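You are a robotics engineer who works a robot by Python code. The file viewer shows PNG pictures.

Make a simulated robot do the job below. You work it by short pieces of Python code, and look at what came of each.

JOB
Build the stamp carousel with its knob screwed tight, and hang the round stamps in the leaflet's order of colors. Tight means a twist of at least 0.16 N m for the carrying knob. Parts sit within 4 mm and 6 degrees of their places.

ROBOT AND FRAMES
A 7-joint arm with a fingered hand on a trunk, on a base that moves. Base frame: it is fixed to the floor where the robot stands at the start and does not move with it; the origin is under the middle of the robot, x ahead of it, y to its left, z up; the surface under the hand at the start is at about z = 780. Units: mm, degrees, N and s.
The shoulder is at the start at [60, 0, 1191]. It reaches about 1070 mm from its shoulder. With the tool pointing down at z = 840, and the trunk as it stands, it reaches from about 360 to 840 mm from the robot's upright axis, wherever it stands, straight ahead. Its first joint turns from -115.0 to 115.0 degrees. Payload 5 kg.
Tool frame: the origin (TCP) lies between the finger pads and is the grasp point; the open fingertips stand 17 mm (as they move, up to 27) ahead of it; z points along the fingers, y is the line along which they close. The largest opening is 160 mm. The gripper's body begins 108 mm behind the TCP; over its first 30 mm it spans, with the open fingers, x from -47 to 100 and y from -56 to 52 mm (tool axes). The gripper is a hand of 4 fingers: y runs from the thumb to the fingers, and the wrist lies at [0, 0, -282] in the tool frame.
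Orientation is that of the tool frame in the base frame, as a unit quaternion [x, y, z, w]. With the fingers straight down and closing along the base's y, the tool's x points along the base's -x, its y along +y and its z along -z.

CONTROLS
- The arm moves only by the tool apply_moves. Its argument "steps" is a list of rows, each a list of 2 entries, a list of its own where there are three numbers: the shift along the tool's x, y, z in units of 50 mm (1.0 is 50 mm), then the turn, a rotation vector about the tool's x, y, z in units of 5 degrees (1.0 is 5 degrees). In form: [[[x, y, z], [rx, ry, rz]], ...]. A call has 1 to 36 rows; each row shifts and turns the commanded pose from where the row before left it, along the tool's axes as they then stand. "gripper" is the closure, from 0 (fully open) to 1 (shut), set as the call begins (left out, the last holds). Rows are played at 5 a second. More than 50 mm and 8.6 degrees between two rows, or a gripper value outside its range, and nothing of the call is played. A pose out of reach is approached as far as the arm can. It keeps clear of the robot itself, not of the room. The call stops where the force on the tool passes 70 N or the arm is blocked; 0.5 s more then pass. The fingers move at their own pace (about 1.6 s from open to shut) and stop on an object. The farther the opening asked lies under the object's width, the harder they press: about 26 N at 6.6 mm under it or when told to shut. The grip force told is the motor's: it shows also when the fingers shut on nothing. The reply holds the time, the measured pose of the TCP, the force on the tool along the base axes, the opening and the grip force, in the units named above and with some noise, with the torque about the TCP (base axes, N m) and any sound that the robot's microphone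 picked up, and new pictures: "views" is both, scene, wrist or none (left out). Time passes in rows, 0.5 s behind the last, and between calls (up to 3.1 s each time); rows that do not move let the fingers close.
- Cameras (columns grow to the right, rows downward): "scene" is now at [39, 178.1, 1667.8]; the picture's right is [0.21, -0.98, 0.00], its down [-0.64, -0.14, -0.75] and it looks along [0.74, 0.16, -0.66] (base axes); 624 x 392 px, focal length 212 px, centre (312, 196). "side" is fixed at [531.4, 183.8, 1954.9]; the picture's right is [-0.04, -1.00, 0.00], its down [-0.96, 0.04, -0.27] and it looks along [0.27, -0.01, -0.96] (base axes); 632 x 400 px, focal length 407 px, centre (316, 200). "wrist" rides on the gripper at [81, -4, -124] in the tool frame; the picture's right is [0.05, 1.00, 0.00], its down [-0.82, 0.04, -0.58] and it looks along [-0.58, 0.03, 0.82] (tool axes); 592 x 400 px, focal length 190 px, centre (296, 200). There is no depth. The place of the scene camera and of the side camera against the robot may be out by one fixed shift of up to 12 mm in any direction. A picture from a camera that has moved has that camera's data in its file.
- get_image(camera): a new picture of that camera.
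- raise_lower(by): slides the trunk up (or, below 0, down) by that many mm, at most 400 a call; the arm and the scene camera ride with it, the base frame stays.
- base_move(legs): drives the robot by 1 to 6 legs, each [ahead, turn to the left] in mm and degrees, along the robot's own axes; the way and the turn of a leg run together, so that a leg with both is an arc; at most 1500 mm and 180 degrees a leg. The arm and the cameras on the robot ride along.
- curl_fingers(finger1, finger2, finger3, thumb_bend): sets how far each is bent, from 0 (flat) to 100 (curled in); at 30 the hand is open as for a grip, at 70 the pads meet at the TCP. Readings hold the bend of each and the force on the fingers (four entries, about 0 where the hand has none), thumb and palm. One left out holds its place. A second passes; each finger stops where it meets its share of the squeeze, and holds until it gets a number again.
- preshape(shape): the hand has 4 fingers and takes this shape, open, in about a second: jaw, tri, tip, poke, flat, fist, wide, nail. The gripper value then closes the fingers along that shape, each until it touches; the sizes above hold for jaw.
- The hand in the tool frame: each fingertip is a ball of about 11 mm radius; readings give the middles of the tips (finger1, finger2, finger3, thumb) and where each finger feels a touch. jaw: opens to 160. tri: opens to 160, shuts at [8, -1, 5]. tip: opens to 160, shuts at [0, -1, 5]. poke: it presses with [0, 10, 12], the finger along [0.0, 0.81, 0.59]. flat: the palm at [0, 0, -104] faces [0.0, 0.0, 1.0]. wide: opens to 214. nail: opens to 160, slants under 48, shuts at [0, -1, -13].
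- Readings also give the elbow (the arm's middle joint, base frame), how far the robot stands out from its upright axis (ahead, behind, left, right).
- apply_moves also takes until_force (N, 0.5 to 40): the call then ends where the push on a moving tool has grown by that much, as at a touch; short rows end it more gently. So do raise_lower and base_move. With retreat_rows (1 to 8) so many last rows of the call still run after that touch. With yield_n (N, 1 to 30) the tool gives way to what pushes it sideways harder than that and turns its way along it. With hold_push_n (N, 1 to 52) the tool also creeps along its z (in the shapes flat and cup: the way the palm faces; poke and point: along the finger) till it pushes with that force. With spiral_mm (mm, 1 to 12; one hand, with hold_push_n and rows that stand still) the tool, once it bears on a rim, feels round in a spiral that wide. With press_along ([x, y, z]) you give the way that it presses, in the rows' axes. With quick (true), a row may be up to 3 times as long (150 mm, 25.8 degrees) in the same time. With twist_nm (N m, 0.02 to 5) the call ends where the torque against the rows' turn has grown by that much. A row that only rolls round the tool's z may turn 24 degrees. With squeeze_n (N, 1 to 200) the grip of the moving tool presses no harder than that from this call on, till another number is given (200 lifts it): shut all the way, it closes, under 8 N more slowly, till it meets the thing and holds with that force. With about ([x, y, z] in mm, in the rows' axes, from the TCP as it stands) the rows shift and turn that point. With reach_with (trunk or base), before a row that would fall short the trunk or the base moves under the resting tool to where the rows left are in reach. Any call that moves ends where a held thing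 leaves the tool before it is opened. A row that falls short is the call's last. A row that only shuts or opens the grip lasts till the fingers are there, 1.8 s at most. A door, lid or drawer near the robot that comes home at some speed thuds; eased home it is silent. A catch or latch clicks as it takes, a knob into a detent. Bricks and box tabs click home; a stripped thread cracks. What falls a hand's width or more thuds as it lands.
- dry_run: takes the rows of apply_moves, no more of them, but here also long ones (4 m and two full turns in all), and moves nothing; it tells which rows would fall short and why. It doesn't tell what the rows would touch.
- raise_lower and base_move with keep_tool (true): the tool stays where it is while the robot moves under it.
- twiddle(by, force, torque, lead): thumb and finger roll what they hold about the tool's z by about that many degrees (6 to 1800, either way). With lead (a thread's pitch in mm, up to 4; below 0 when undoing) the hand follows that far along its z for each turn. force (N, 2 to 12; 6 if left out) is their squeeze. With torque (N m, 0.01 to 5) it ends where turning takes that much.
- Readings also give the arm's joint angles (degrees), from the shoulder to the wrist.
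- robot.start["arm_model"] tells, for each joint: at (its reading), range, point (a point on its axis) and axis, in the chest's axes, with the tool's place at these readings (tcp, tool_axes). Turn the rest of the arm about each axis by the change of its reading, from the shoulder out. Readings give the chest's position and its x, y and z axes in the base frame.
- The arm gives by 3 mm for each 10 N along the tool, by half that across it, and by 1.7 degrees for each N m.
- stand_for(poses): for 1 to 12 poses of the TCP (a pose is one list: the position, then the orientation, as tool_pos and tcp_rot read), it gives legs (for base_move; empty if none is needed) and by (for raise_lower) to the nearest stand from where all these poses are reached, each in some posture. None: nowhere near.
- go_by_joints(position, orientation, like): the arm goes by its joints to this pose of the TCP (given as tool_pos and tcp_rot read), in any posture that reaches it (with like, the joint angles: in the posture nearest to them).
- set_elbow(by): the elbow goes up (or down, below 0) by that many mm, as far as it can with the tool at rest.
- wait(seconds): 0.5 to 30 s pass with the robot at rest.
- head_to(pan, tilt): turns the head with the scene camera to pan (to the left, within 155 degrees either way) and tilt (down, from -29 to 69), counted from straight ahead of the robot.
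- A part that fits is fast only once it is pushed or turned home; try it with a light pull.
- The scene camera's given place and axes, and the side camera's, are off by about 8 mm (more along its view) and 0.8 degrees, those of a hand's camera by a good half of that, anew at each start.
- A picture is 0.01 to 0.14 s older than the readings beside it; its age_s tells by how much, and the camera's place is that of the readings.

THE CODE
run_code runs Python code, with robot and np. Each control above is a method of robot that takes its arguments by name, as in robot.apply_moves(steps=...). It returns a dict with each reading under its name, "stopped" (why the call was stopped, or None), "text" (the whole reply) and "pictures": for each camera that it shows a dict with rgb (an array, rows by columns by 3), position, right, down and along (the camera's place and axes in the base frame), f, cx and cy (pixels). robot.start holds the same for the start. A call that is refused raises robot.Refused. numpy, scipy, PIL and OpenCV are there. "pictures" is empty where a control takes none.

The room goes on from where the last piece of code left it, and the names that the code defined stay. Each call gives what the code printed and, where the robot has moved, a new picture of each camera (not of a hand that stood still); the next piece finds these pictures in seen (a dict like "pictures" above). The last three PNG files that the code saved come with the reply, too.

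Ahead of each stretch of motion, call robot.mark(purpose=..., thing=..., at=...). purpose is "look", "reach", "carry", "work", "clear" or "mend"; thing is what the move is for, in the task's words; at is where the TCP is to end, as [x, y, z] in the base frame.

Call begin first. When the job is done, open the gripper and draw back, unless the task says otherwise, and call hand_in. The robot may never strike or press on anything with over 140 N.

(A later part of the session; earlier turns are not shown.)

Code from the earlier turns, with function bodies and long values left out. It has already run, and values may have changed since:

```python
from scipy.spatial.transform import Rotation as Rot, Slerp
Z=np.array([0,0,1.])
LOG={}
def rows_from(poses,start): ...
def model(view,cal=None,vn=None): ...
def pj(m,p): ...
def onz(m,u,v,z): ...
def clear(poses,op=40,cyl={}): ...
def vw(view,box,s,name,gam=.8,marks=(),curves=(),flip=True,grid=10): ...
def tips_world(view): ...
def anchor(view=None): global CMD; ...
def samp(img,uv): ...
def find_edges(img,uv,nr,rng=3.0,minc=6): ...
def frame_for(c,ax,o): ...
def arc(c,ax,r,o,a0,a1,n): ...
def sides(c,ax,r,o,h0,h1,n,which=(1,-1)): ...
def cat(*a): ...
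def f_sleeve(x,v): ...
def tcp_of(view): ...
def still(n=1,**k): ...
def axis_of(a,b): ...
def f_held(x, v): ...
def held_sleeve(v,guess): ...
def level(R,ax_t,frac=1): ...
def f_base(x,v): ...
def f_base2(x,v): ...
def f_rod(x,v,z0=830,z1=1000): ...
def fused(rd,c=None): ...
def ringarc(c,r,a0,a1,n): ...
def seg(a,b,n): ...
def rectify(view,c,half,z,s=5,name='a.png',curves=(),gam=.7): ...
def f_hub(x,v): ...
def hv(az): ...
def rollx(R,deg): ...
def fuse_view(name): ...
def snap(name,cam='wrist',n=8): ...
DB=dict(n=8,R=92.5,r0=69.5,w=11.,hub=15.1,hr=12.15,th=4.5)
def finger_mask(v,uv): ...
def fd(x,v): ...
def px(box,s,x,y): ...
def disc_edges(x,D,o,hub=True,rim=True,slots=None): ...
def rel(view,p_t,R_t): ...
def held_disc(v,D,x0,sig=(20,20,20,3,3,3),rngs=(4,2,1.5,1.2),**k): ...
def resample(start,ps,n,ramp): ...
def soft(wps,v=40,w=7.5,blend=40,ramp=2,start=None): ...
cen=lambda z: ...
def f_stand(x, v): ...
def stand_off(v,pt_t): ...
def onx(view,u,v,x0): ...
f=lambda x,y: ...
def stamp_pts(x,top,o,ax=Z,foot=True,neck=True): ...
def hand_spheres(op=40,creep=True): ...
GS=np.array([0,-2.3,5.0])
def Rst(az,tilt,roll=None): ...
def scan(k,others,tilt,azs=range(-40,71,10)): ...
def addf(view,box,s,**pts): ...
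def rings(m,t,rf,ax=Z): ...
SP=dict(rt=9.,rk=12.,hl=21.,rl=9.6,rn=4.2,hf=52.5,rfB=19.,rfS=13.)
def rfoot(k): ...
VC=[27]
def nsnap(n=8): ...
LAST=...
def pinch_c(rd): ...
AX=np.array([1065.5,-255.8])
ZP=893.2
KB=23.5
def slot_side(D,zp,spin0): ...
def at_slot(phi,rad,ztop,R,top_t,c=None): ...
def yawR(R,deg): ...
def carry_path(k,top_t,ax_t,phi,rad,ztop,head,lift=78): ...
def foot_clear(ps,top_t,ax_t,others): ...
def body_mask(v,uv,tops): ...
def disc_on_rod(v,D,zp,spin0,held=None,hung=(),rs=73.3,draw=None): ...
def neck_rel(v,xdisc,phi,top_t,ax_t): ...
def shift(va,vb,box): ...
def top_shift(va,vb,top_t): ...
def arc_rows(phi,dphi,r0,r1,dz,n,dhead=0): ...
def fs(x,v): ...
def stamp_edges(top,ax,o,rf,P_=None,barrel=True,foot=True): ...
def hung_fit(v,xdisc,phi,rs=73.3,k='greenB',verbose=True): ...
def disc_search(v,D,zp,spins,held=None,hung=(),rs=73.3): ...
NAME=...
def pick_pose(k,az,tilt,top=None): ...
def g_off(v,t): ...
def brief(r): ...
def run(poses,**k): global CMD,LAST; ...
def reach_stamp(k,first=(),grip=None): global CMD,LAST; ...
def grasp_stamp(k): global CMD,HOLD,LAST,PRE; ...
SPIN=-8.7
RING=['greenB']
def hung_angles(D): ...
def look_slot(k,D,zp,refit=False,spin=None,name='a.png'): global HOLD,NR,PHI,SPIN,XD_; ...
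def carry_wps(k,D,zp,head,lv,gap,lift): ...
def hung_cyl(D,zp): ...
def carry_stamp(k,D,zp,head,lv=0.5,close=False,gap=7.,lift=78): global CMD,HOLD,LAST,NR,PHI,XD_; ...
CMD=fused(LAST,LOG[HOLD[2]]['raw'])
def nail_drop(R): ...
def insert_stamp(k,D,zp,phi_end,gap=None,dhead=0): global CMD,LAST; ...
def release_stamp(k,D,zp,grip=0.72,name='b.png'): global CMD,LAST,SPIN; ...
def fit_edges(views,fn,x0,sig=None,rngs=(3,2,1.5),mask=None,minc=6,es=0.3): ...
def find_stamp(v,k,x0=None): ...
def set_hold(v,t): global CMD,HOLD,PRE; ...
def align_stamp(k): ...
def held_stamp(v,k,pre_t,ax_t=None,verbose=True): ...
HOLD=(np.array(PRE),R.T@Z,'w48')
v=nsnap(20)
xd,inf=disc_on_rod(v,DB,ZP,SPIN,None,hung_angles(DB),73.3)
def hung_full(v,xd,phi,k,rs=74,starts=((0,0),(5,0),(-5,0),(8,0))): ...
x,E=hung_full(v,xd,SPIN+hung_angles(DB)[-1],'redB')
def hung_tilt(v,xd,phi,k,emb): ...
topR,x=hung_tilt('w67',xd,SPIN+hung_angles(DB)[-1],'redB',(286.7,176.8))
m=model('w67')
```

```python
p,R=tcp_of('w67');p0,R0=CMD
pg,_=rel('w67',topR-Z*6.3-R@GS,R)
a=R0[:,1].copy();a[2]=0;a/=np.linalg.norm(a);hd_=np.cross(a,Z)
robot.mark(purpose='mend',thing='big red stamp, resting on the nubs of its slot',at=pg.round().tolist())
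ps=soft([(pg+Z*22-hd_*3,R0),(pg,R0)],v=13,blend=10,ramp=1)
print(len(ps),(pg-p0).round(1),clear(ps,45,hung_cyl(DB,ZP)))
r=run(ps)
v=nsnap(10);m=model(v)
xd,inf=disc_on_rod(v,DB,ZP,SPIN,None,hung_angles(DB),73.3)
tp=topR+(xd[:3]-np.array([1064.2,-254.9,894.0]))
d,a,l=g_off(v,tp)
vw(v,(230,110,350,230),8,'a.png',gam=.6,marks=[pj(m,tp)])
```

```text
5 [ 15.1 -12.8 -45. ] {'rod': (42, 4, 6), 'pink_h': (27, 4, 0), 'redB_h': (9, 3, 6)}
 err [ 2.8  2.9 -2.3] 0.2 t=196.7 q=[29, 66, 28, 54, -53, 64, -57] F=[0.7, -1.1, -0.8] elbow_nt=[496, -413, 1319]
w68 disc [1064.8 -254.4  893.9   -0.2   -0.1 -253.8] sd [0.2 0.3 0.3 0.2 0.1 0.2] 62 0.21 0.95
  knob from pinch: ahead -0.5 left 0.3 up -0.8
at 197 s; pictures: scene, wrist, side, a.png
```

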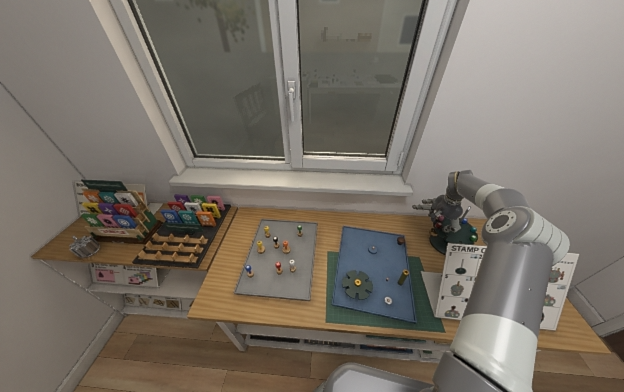

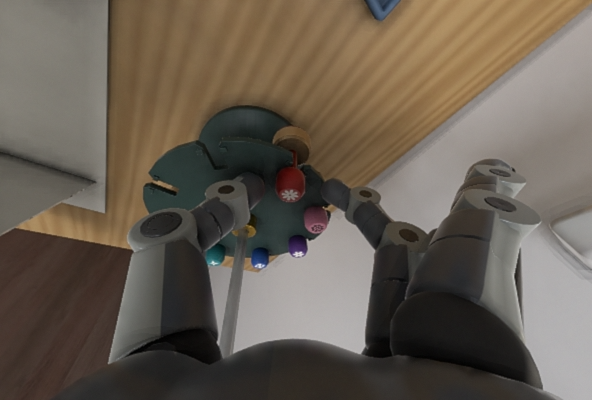

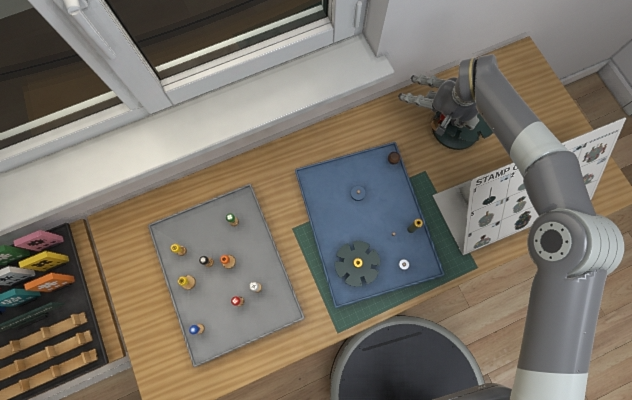

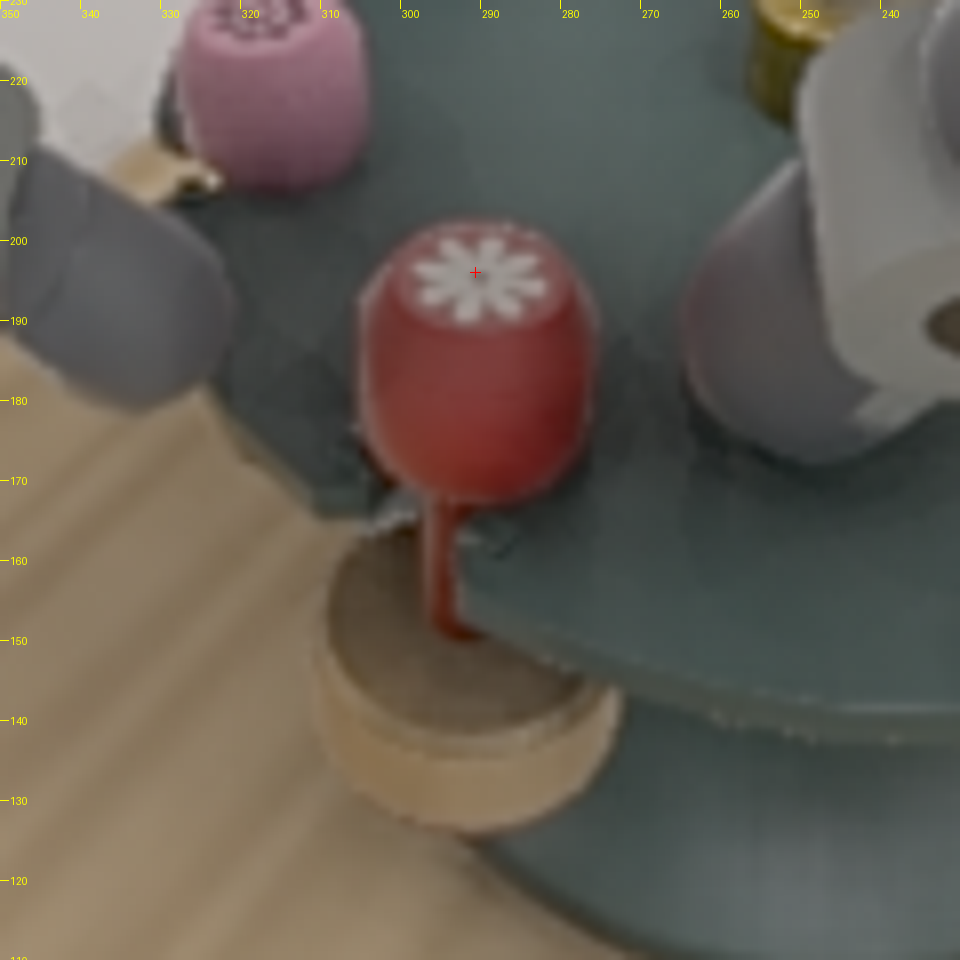

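```python
p0,R0=CMD;e=hv(106.2)
r=run([(p0+Z*.6,R0),(p0+Z*1.2,R0),(p0+Z*1.6-e*1.5,R0),(p0+Z*1.6-e*4,R0),(p0+Z*1.4-e*5.5,R0)][:1]+[(p0+Z*.6,R0)]+[(p0+Z*1.2,R0),(p0+Z*1.6-e*1.5,R0),(p0+Z*1.6-e*4,R0),(p0+Z*1.4-e*5.5,R0)],gripper=1.0,squeeze_n=9)
print(r['fingertips'],r['finger forces'])
v=nsnap(10);m=model(v)
p,R=tcp_of(v)
xd,inf=disc_on_rod(v,DB,ZP,SPIN,None,hung_angles(DB),73.3)
vw(v,(230,110,350,230),8,'a.png',gam=.6,curves=[pj(m,disc_edges(xd,DB,m[0])[0])])
q=p+R@GS-xd[:3];print('pinch radial',q@hv(xd[5]+360),q@hv(xd[5]+450),q[2])
```

```text
err [ 2.8  2.3 -0.7] 0.2 t=199.3 q=[29, 66, 28, 54, -53, 65, -58] F=[0.4, -0.3, -0.5] elbow_nt=[498, -411, 1318]
[[29.4, 98.5, 3.5], [0.2, 19.2, 5.4], [-30.9, 95.6, 4.5], [0.8, -22.4, 4.0]] [0.0, 8.9, 0.1, 0.0, 8.8, 0.0]
w69 disc [1065.4 -255.1  894.2   -0.5    0.3 -254.6] sd [0.2 0.3 0.4 0.3 0.2 0.2] 54 0.24 0.98
pinch radial 69.29457772359389 0.6609119418007009 19.541072039163396
at 199 s; pictures: scene, wrist, side, a.png
```

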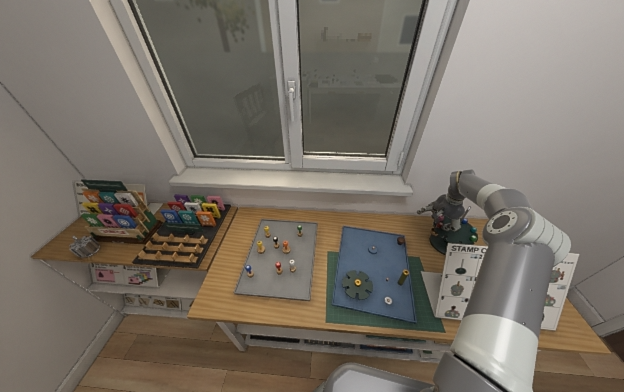

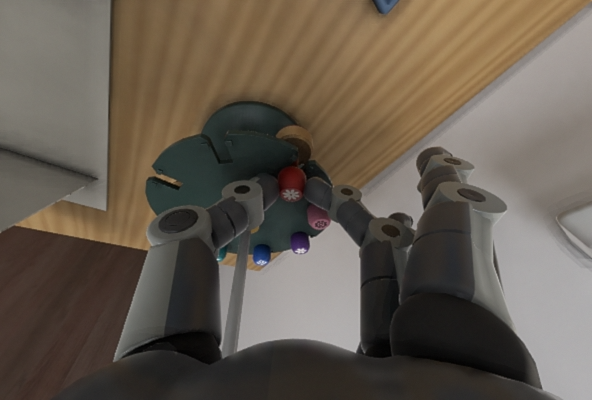

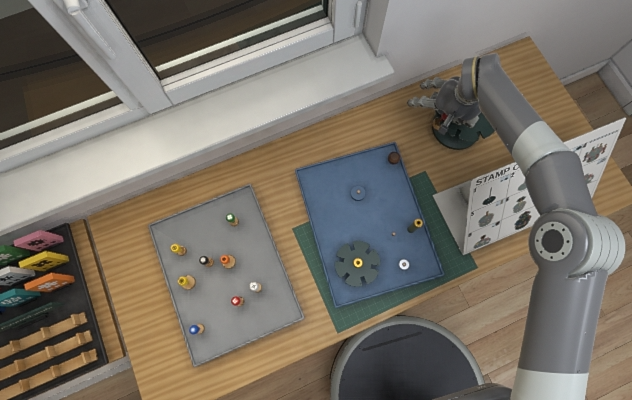

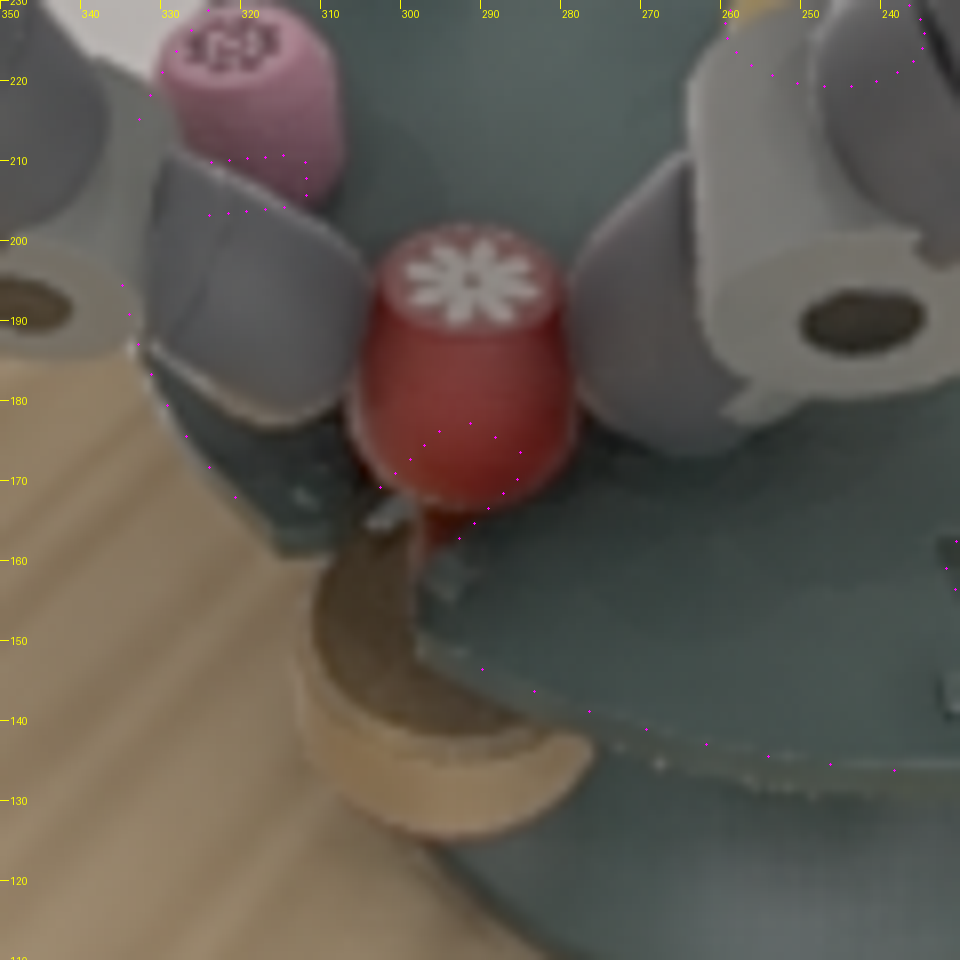

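```python
RING.pop();SPIN=xd[5]
release_stamp('redB',DB,ZP)
v='w%d'%VC[0];xd,inf=disc_on_rod(v,DB,ZP,SPIN,None,hung_angles(DB),73.3)
x,E=hung_full(v,xd,SPIN+hung_angles(DB)[-1],'redB',starts=((0,0),(4,0),(-3,0)))
vw(v,(250,110,330,200),10,'a.png',gam=.6)
```

```text
err [ 2.7  2.3 -1.4] 0.2 t=201.9 q=[30, 59, 29, 61, -52, 65, -56] F=[-0.5, -0.4, -0.2] elbow_nt=[486, -410, 1361]
w70 disc [1065.  -254.9  894.1   -0.2    0.  -254.4] sd [0.2 0.3 0.3 0.3 0.2 0.2] 59 0.2 0.98
  disc turned by 0.2 on release
  hung pink: radial 73.8 tangential -0.9 top over plate 22.3 [1.3 0.8 1.2] 23 0.37
  hung redB: radial 74.7 tangential 1.4 top over plate 23.0 [0.7 0.5 1.1] 22 0.1
w70 disc [1065.  -254.9  894.1   -0.2    0.  -254.4] sd [0.2 0.3 0.3 0.3 0.2 0.2] 59 0.2 0.98
[74.   0.8 -0.4 -3.2  2.8] [0.3 0.3 0.6 0.3 0.4] 45 0.18 0.89
[72.8 -0.3  0.3 -1.2  1.1] [0.3 0.3 0.6 0.3 0.3] 48 0.19 0.98
[74.   0.8 -0.4 -3.2  2.8] [0.3 0.3 0.6 0.3 0.4] 45 0.16 0.89
at 202 s; pictures: scene, wrist, side, b.png, a.png
```

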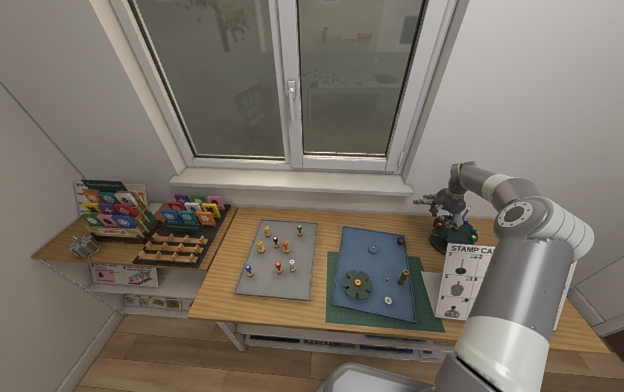

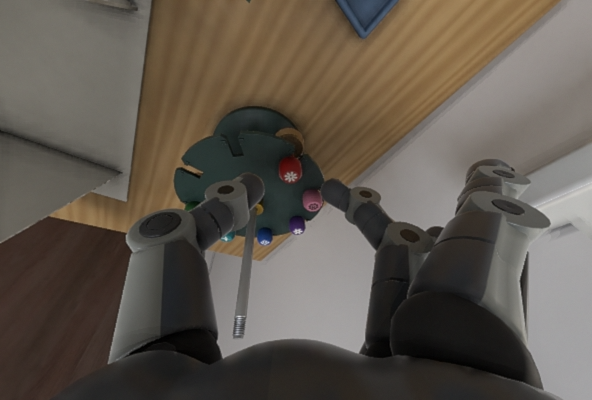

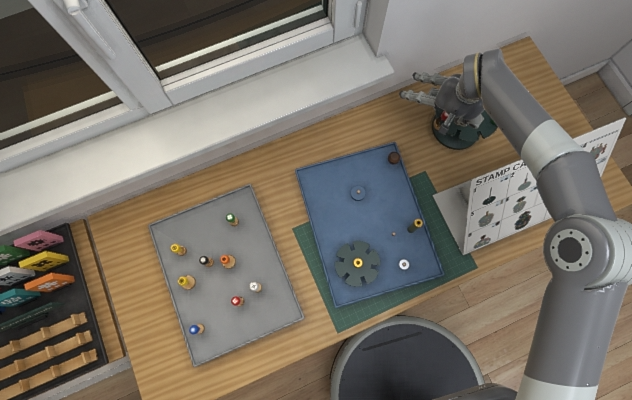

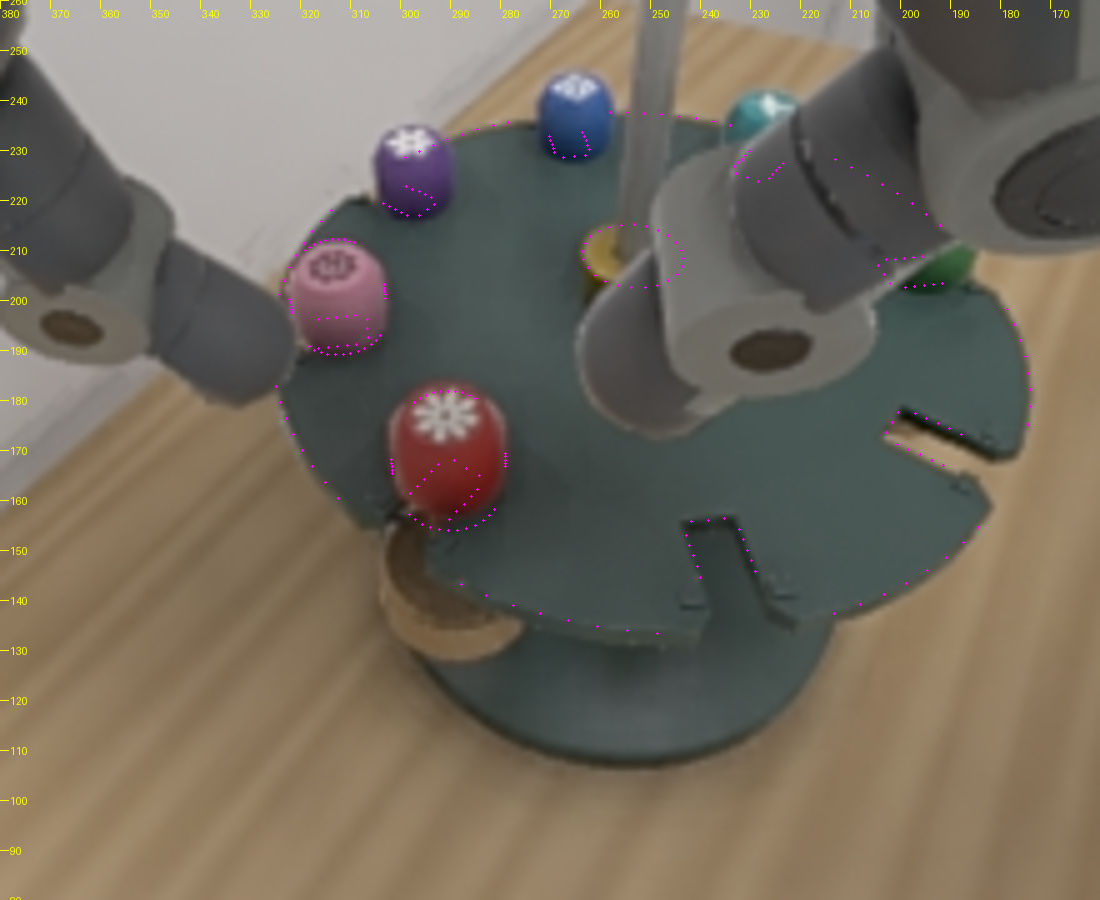

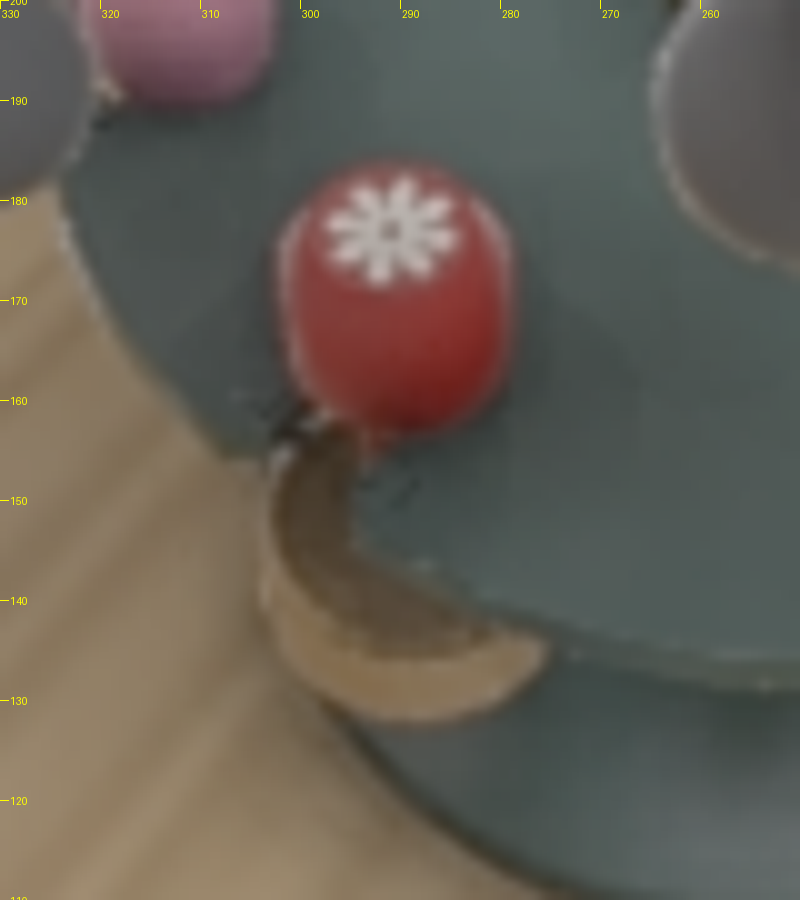

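```python
RIN=3.6
def insert_stamp(k,D,zp,phi_end,gap=None,dhead=0):
    global CMD,LAST
    top_t,ax_t,_=HOLD;p0,R0=CMD;e=hv(PHI);tt=hv(PHI+90);nd=nail_drop(R0)
    gap=max(6.5,nd+4.5) if gap is None else gap;gend=max(2.5,nd+2.3)
    rin=D['r0']+RIN;L=(NR['krad']+NR['rad'])/2-rin-.7
    pa=p0-tt*NR['tan']+Z*(gap-NR['gap'])
    ps=[(p0+(pa-p0)*f_-e*d,R0) for f_,d in((.5,2),(.9,5.5),(1,10))]+[(pa-e*d,R0) for d in np.linspace(10,L,6)[1:]]
    keep=CMD;CMD=ps[-1];dphi=phi_end-PHI
    n=int(np.ceil(abs(np.radians(dphi))*rin/6.5))+1
    ar=arc_rows(PHI,dphi,rin+.7,rin,gend-gap,max(n,4),dhead) if abs(dphi)>3 else [(CMD[0]+Z*(gend-gap)-e*.7,R0)]
    CMD=keep
    cl=clear(ps,24,hung_cyl(D,zp));cl2=clear(ar,24);print('nail under knob %.1f'%nd,{a:b for a,b in cl.items() if b[0]<20},{a:b for a,b in cl2.items() if b[0]<20})
    assert min([99]+[b[0] for a,b in cl.items()])>-1
    dr=robot.dry_run(steps=rows_from(ps+ar,CMD));assert 'every row' in dr['text'],dr['text']
    r=run(ps,until_force=3);assert not r.get('short')
    if abs(dphi)>3:robot.mark(purpose='work',thing='turn the disc to its next slot by the %s stamp'%NAME[k],at=ar[-1][0].round().tolist())
    r=run(ar);assert not r.get('short')
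    look_slot(k,D,zp,spin=SPIN+dphi)
    return gend
reach_stamp('orange')
v=align_stamp('orange')
vw(v,(170,110,410,290),3,'b.png',gam=.7)
carry_stamp('orange',DB,ZP,-37,lv=0,close=True)
```

```text
18 rows {'orange': 19, 'black': 28}
 err [ 1.4 -0.8  0.8] 0.4 t=206.0 q=[-30, 61, 26, 68, -60, 69, 14] F=[0.5, -0.5, 0.0] elbow_nt=[517, -57, 1353]
w71 orange vs map [1.  0.8] 79 0.24 0.99
  knob from pinch: ahead -1.9 left 1.4 up -37.4
 err [0.6 0.3 3.2] 0.4 t=207.2 q=[-30, 64, 26, 67, -61, 67, 16] F=[-0.6, 0.1, 0.0] elbow_nt=[521, -56, 1325]
w72 orange vs map [0.7 0.9] 81 0.29 0.9
  knob from pinch: ahead 0.5 left -0.5 up -1.5
20 rows {'redB_h': (24, 18, 25)} foot 25
 err [-0.8  0.1 -0.1] 0.5 t=213.2 q=[36, 54, 29, 77, -51, 54, -49] F=[0.0, -0.1, -0.4] elbow_nt=[449, -428, 1390]
 grip [0.2, 20.8, 6.1] [0.1, -20.6, 3.9] [0.1, 7.6, 0.0, 0.0, 7.8, 0.0]
w73 orange top [ 970.  -198.2  923.1] d [-0.   0.   0.1] pinch y 1.3 lean ahead -1.3 left 2.0 68 0.32 0.84 | alts [(49, np.float64(-1.4)), (48, np.float64(-0.2)), (48, np.float64(-1.5)), (42, np.float64(-1.7)), (37, np.float64(3.6))]
w73 disc [1065.5 -255.8  893.4    0.4   -0.1 -243.7] sd [0.6 0.5 0.5 0.3 0.3 0.7] 35 0.19 1.0
  neck radial 108.5 tangential -22.7 | knob radial 108.6, over plate 6.0
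  slot at 161.3
at 213 s; pictures: scene, wrist, side, b.png, a.png
```

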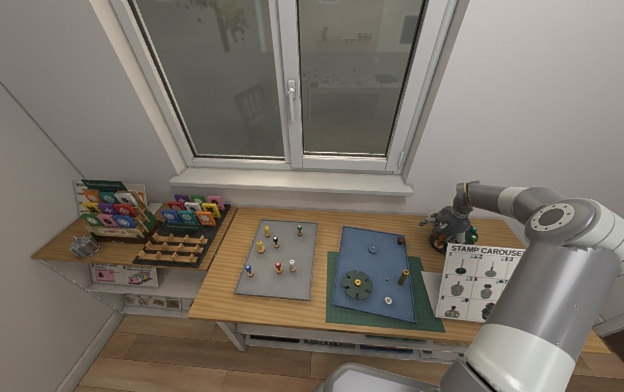

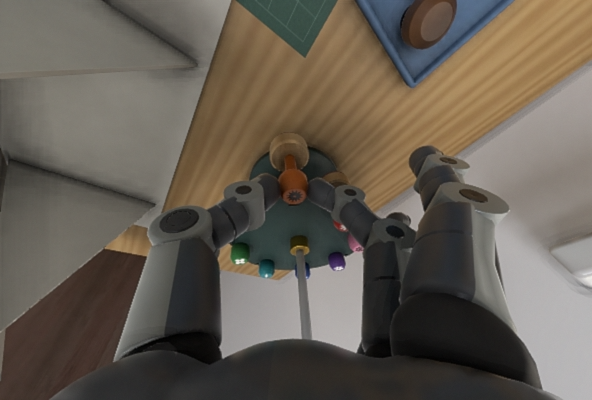

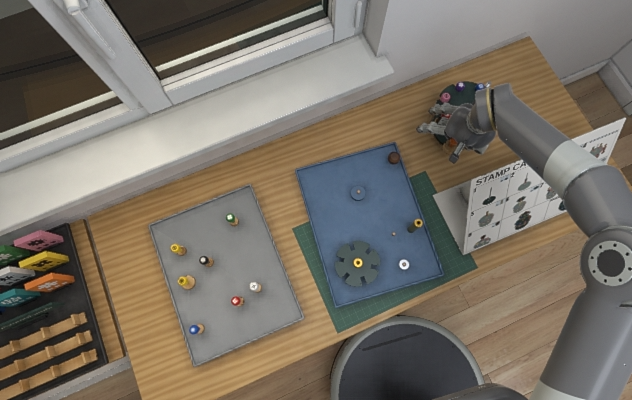

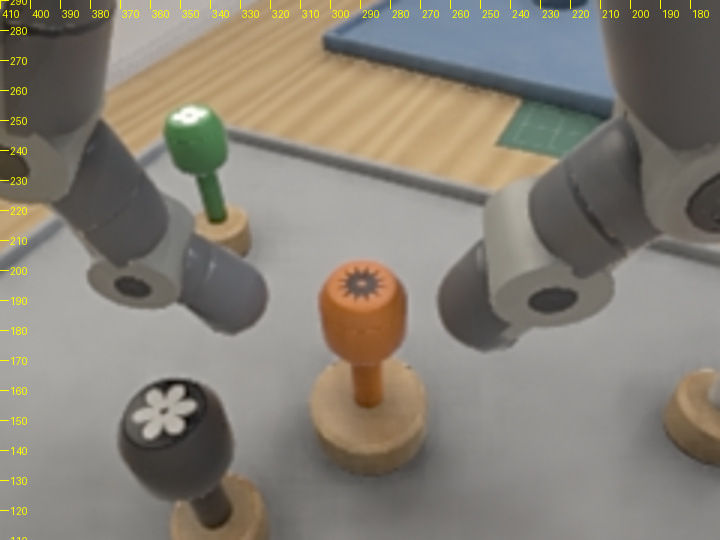

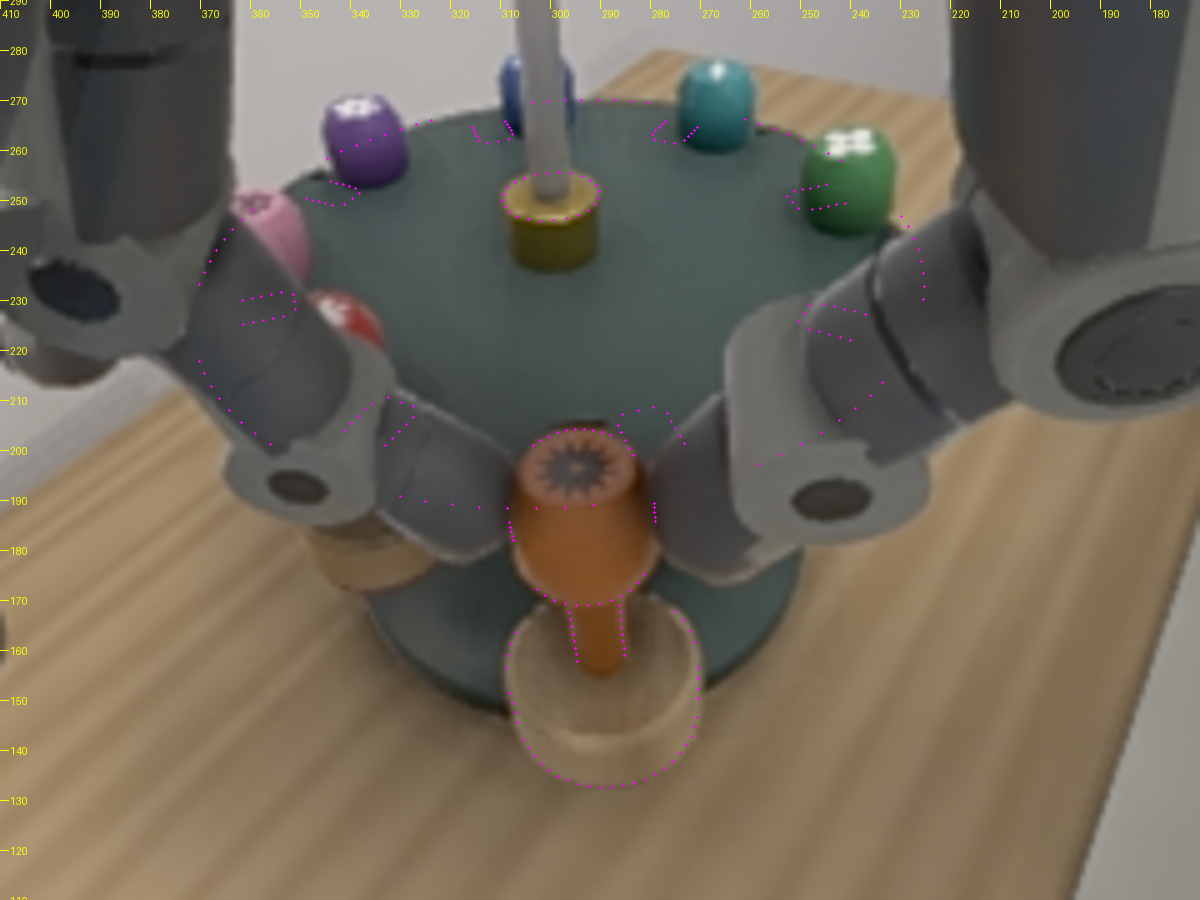

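```python
def ring_edges(x,D,o,hung,rs):
    dn=axis_of(x[3],x[4]);Rm=Rot.from_rotvec(np.radians([x[3],x[4],0])).as_matrix();parts=[]
    for a in hung:
        top=np.array(x[:3])+Rm@(hv(x[5]+a)*rs)+dn*KB
        parts+=[sides(top,dn,SP['rk'],o,-14.5,-8.5,4)]
    return cat(*parts)
def disc_on_rod(v,D,zp,spin0,held=None,hung=(),rs=73.3,draw=None):
    p,R=tcp_of(v);best=None;o=model(v)[0]
    for s0 in spin0+np.array([0,-2.5,2.5,-5,5]):
        tops=[(np.array([*(AX+rs*hv(s0+a)[:2]),zp+KB]),Z,False) for a in hung]
        hl=[(p+R@held[0],R@held[1],True)] if held is not None else []
        nd=len(disc_edges([*AX,zp,0,0,s0],D,o)[0])
        fn=lambda x,v:cat(disc_edges(x,D,o),ring_edges(x,D,o,hung,rs)) if len(hung) else disc_edges(x,D,o)
        def mk(v,uv):
            a=body_mask(v,uv[:nd],tops+hl)
            return np.concatenate([a,body_mask(v,uv[nd:],hl)]) if len(uv)>nd else a
        x,sd,inf=fit_edges([v],fn,[*AX,zp,0,0,s0],sig=[1.5,1.5,.7,.7,.7,5],rngs=(3,2,1.3,1.1),minc=5,mask=mk)
        sc_=inf['n']*inf['inl']-30*inf['med']
        if best is None or sc_>best[0]:best=(sc_,x,sd,inf)
    _,x,sd,inf=best;print(v,'disc',x.round(1),'sd',sd.round(1),inf['n'],round(inf['med'],2),round(inf['inl'],2))
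    return x,inf
def disc_search(v,D,zp,spins,held=None,hung=(),rs=73.3):
    p,R=tcp_of(v) if v[0]=='w' else (None,None);m=model(v);sc_=[]
    for s0 in spins:
        tops=[(np.array([*(AX+rs*hv(s0+a)[:2]),zp+KB]),Z,False) for a in hung]
        hl=[(p+R@held[0],R@held[1],True)] if held is not None else []
        x=[*AX,zp,0,0,s0];Pw,Tw=disc_edges(x,D,m[0],hub=False,rim=False);ok=body_mask(v,pj(m,Pw),tops+hl)
        if len(hung):
            P2,T2=ring_edges(x,D,m[0],hung,rs);ok=np.concatenate([ok,body_mask(v,pj(m,P2),hl)]);Pw=np.vstack([Pw,P2]);Tw=np.vstack([Tw,T2])
        uv=pj(m,Pw);tn=pj(m,Pw+.05*Tw)-uv;tn/=np.linalg.norm(tn,axis=1,keepdims=True);nr_=np.stack([-tn[:,1],tn[:,0]],1)
        gr=np.linalg.norm(samp(LOG[v]['rgb'],uv+nr_*1.5)-samp(LOG[v]['rgb'],uv-nr_*1.5),axis=1)
        sc_.append(np.sqrt(np.minimum(gr[ok],80)).mean() if ok.any() else 0)
    i=int(np.argmax(sc_));return float(spins[i])
SPIN=-254.4
look_slot('orange',DB,ZP)
```

```text
  top shift (array([ 0., -0.], dtype=float32), 1.0)
w74 disc [1066.  -256.4  893.3   -0.3    0.3 -254.9] sd [0.6 0.3 0.4 0.3 0.2 0.2] 62 0.23 0.94
  neck radial 111.6 tangential -1.4 | knob radial 111.7, over plate 6.0
  slot at 150.1
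at 213 s; pictures: a.png
```

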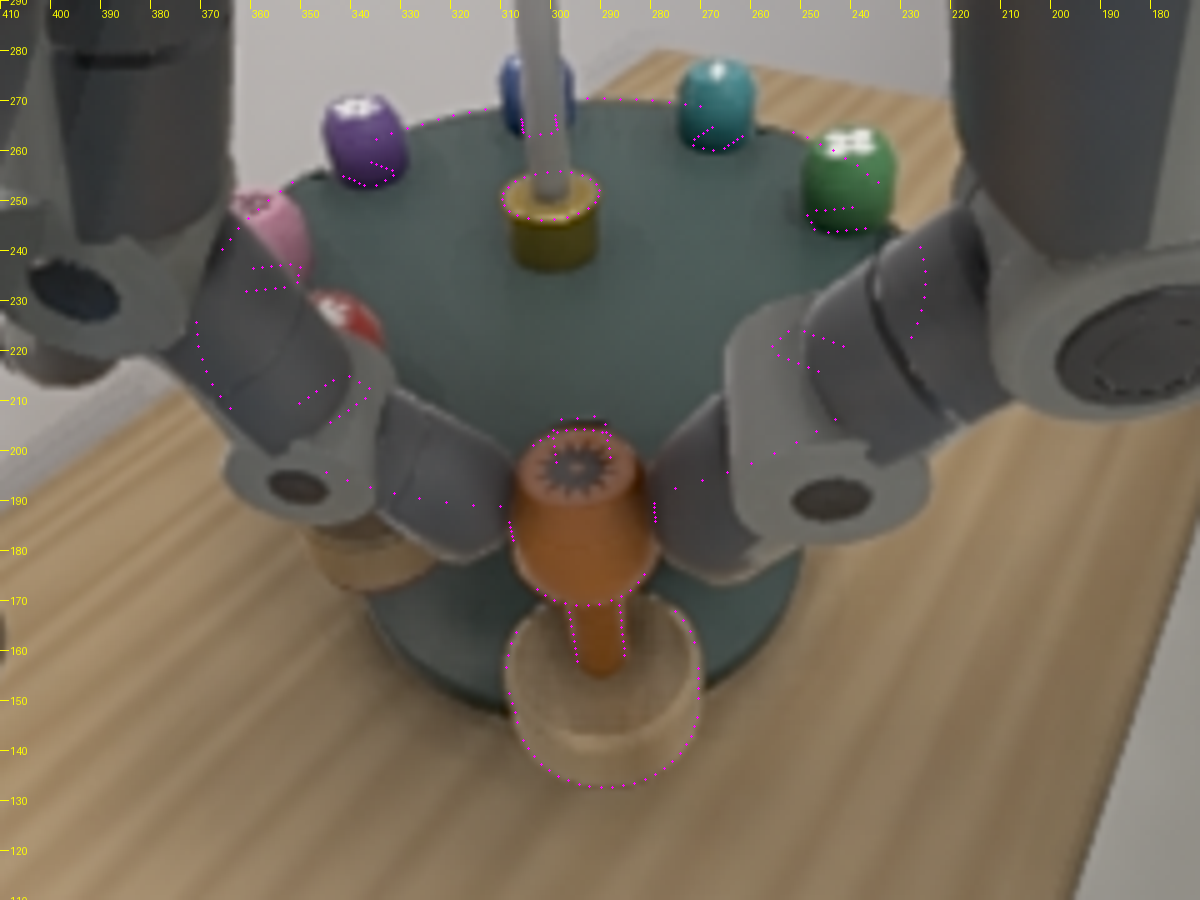

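```python
insert_stamp('orange',DB,ZP,103)
ok=68<NR['krad']<72 and 0.5<NR['gap']<5.5
print(ok)
if ok: release_stamp('orange',DB,ZP)
```

```text
nail under knob -0.6 {'pink_h': (16, 7, 25), 'redB_h': (6, 7, 1)} {}
 err [-1.2  1.6  0.2] 0.2 t=215.5 q=[36, 59, 30, 67, -52, 59, -56] F=[0.2, 0.1, -0.5] elbow_nt=[460, -440, 1360]
 err [-3.5  1.7  0.2] 0.2 t=217.9 q=[29, 66, 29, 52, -52, 67, -60] F=[-0.2, 0.1, -0.6] elbow_nt=[500, -419, 1317]
  top shift (array([-0.01, -0.17], dtype=float32), 0.89)
w75 disc [1064.8 -254.8  893.9   -0.1   -0.2 -298.3] sd [0.2 0.2 0.3 0.3 0.2 0.1] 62 0.26 0.97
  neck radial 70.5 tangential -2.8 | knob radial 70.6, over plate 3.0
  slot at 106.7
True
 err [-2.1 -0.1 -0.1] 0.1 t=220.5 q=[30, 60, 29, 58, -52, 67, -58] F=[-0.2, -0.1, 0.1] elbow_nt=[485, -412, 1357]
w76 disc [1064.2 -255.3  894.1   -0.2   -0.1 -297.9] sd [0.2 0.2 0.3 0.3 0.2 0.1] 81 0.19 0.99
  disc turned by 0.3 on release
  hung redB: radial 72.8 tangential 0.3 top over plate 23.2 [1.2 0.7 1.3] 19 0.11
  hung orange: radial 73.2 tangential -0.2 top over plate 23.4 [0.7 0.5 1. ] 31 0.27
at 221 s; pictures: scene, wrist, side, a.png, b.png
```

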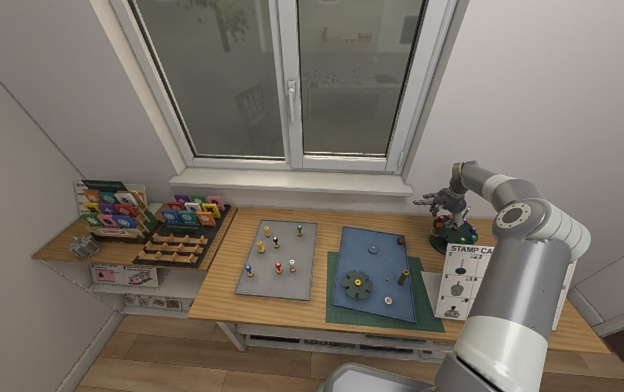

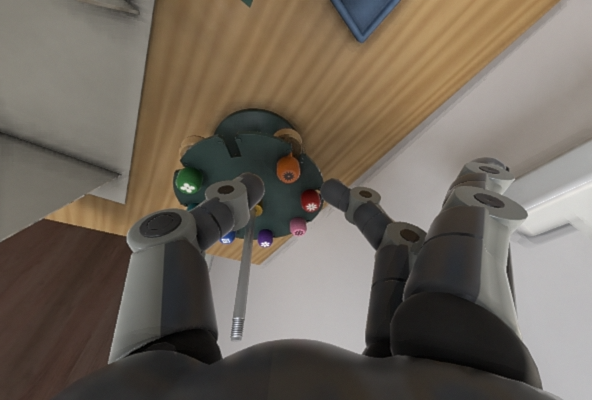

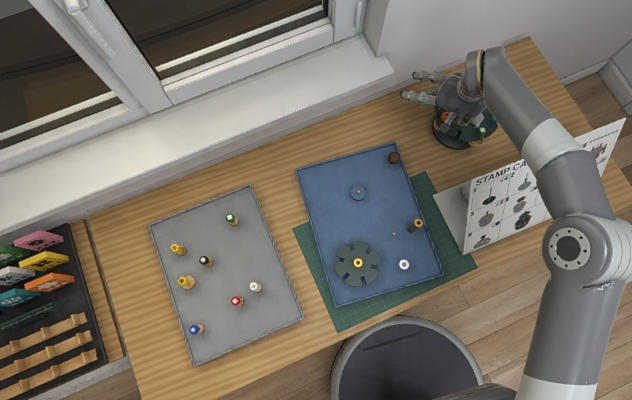

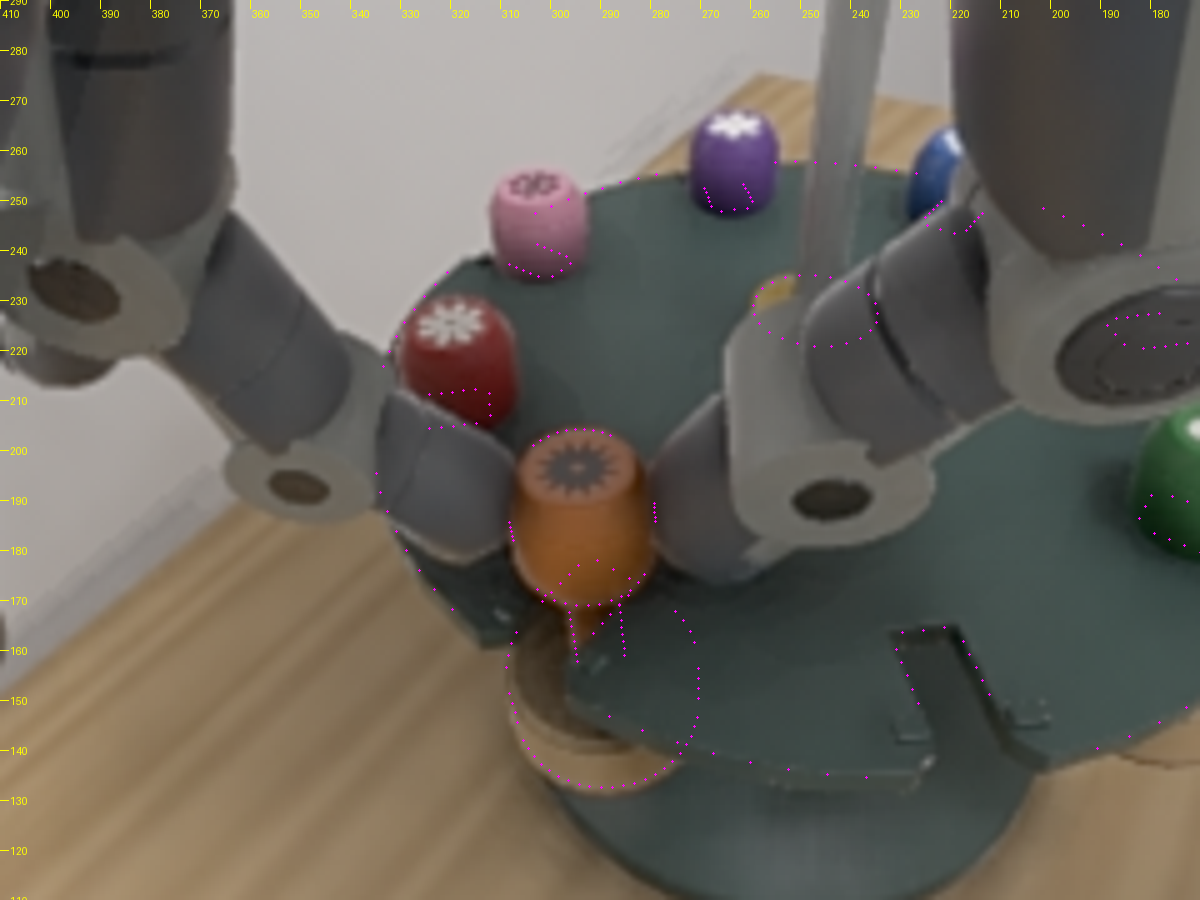

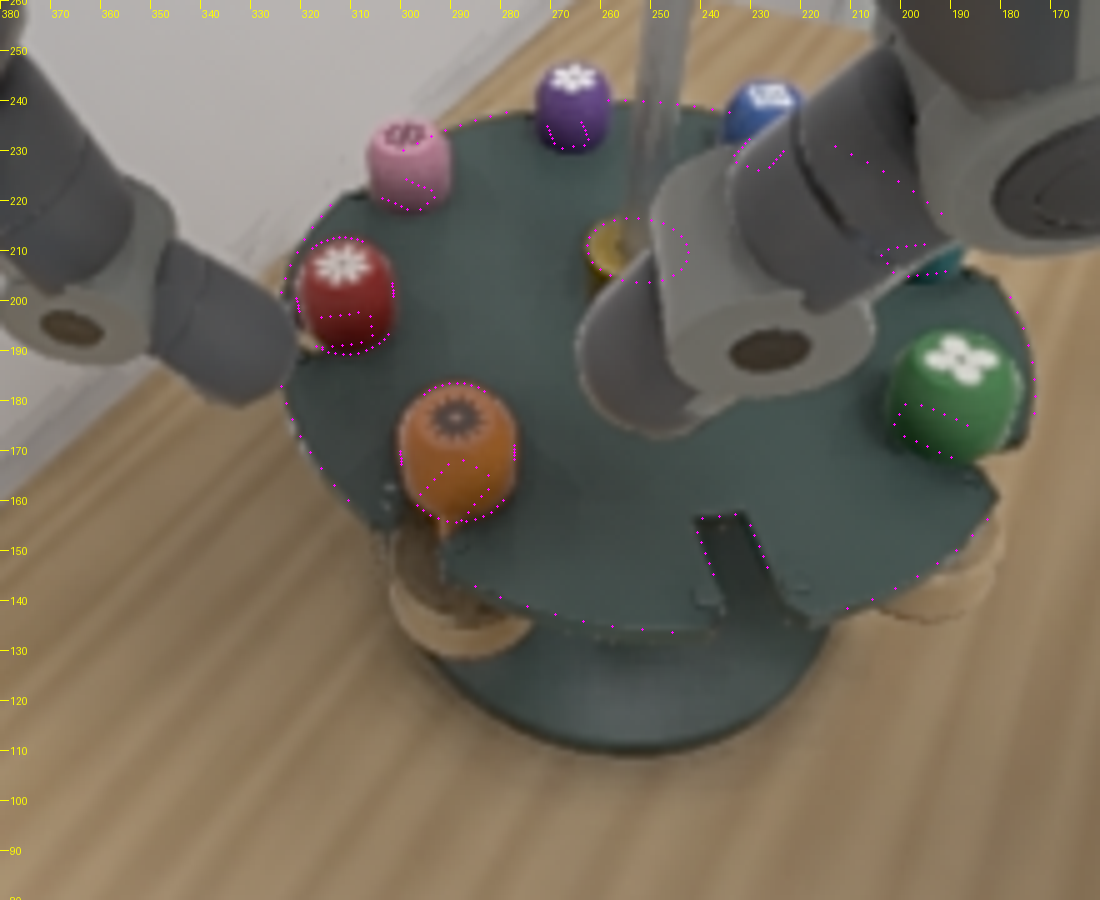

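```python
v='w76';xd,inf=disc_on_rod(v,DB,ZP,SPIN,None,hung_angles(DB),73.3)
hung_tilt(v,xd,SPIN+135,'greenB',(187.8,188.5))
x,E=hung_full(v,xd,SPIN+135,'greenB',starts=((0,0),(4,0),(-3,0)))
vw(v,(160,120,230,205),10,'c.png',gam=.6,curves=[pj(model(v),E)])
reach_stamp('yellowB')
v=align_stamp('yellowB')
vw(v,(170,110,410,290),3,'b.png',gam=.7)
carry_stamp('yellowB',DB,ZP,-31,lv=0,close=True)
```

```text
w76 disc [1064.3 -255.3  894.1   -0.2   -0.1 -297.9] sd [0.2 0.2 0.3 0.3 0.2 0.1] 81 0.19 0.99
greenB top radial 73.5 tan -1.7; tilt (foot outward) 6.6, sideways -1.4 16 0.12
[74.8 -0.8 -0.7 -3.4  2.6] [0.2 0.5 0.5 0.5 0.7] 25 0.3 0.8
[76.1 -0.5 -0.4  3.5  0.4] [0.2 0.5 0.5 0.5 0.7] 24 0.15 0.75
[74.3 -1.  -0.8 -7.6  3.5] [0.2 0.5 0.5 0.6 0.9] 24 0.32 0.62
20 rows {'yellowB': 19}
 err [ 2.5 -0.6  0.3] 0.2 t=225.0 q=[-44, 73, 26, 42, -63, 82, -3] F=[-0.1, 0.2, 0.2] elbow_nt=[494, 27, 1273]
w77 yellowB vs map [1.1 0.5] 86 0.24 0.97
  knob from pinch: ahead -1.2 left 0.0 up -36.6
 err [ 1.1  1.3 -0.2] 0.3 t=226.1 q=[-44, 76, 27, 41, -65, 80, -1] F=[-0.2, -0.1, -0.4] elbow_nt=[497, 29, 1246]
w78 yellowB vs map [0.3 1.1] 76 0.21 0.88
  knob from pinch: ahead 0.9 left -0.5 up 1.1
22 rows {'orange_h': (29, 20, 25)} foot 17
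   EXTRA {'heard': 'thud'}
!! stopped/short: stopped in row 7: the held thing left the tool; the commanded pose is now the measured one err [-305.   676.2   22.2] 0.7 t=229.2 q=[-32, 58, 28, 65, -62, 74, 2] F=[-1.0, 0.0, -0.3] elbow_nt=[503, -49, 1367]
Traceback (most recent call last):
  File "code99", line 8, in <module>
    carry_stamp('yellowB',DB,ZP,-31,lv=0,close=True)
    ~~~~~~~~~~~^^^^^^^^^^^^^^^^^^^^^^^^^^^^^^^^^^^^^
  File "code71", line 23, in carry_stamp
    assert not r.get('short')
           ^^^^^^^^^^^^^^^^^^
AssertionError
at 229 s; pictures: scene, wrist, side, c.png, b.png
```

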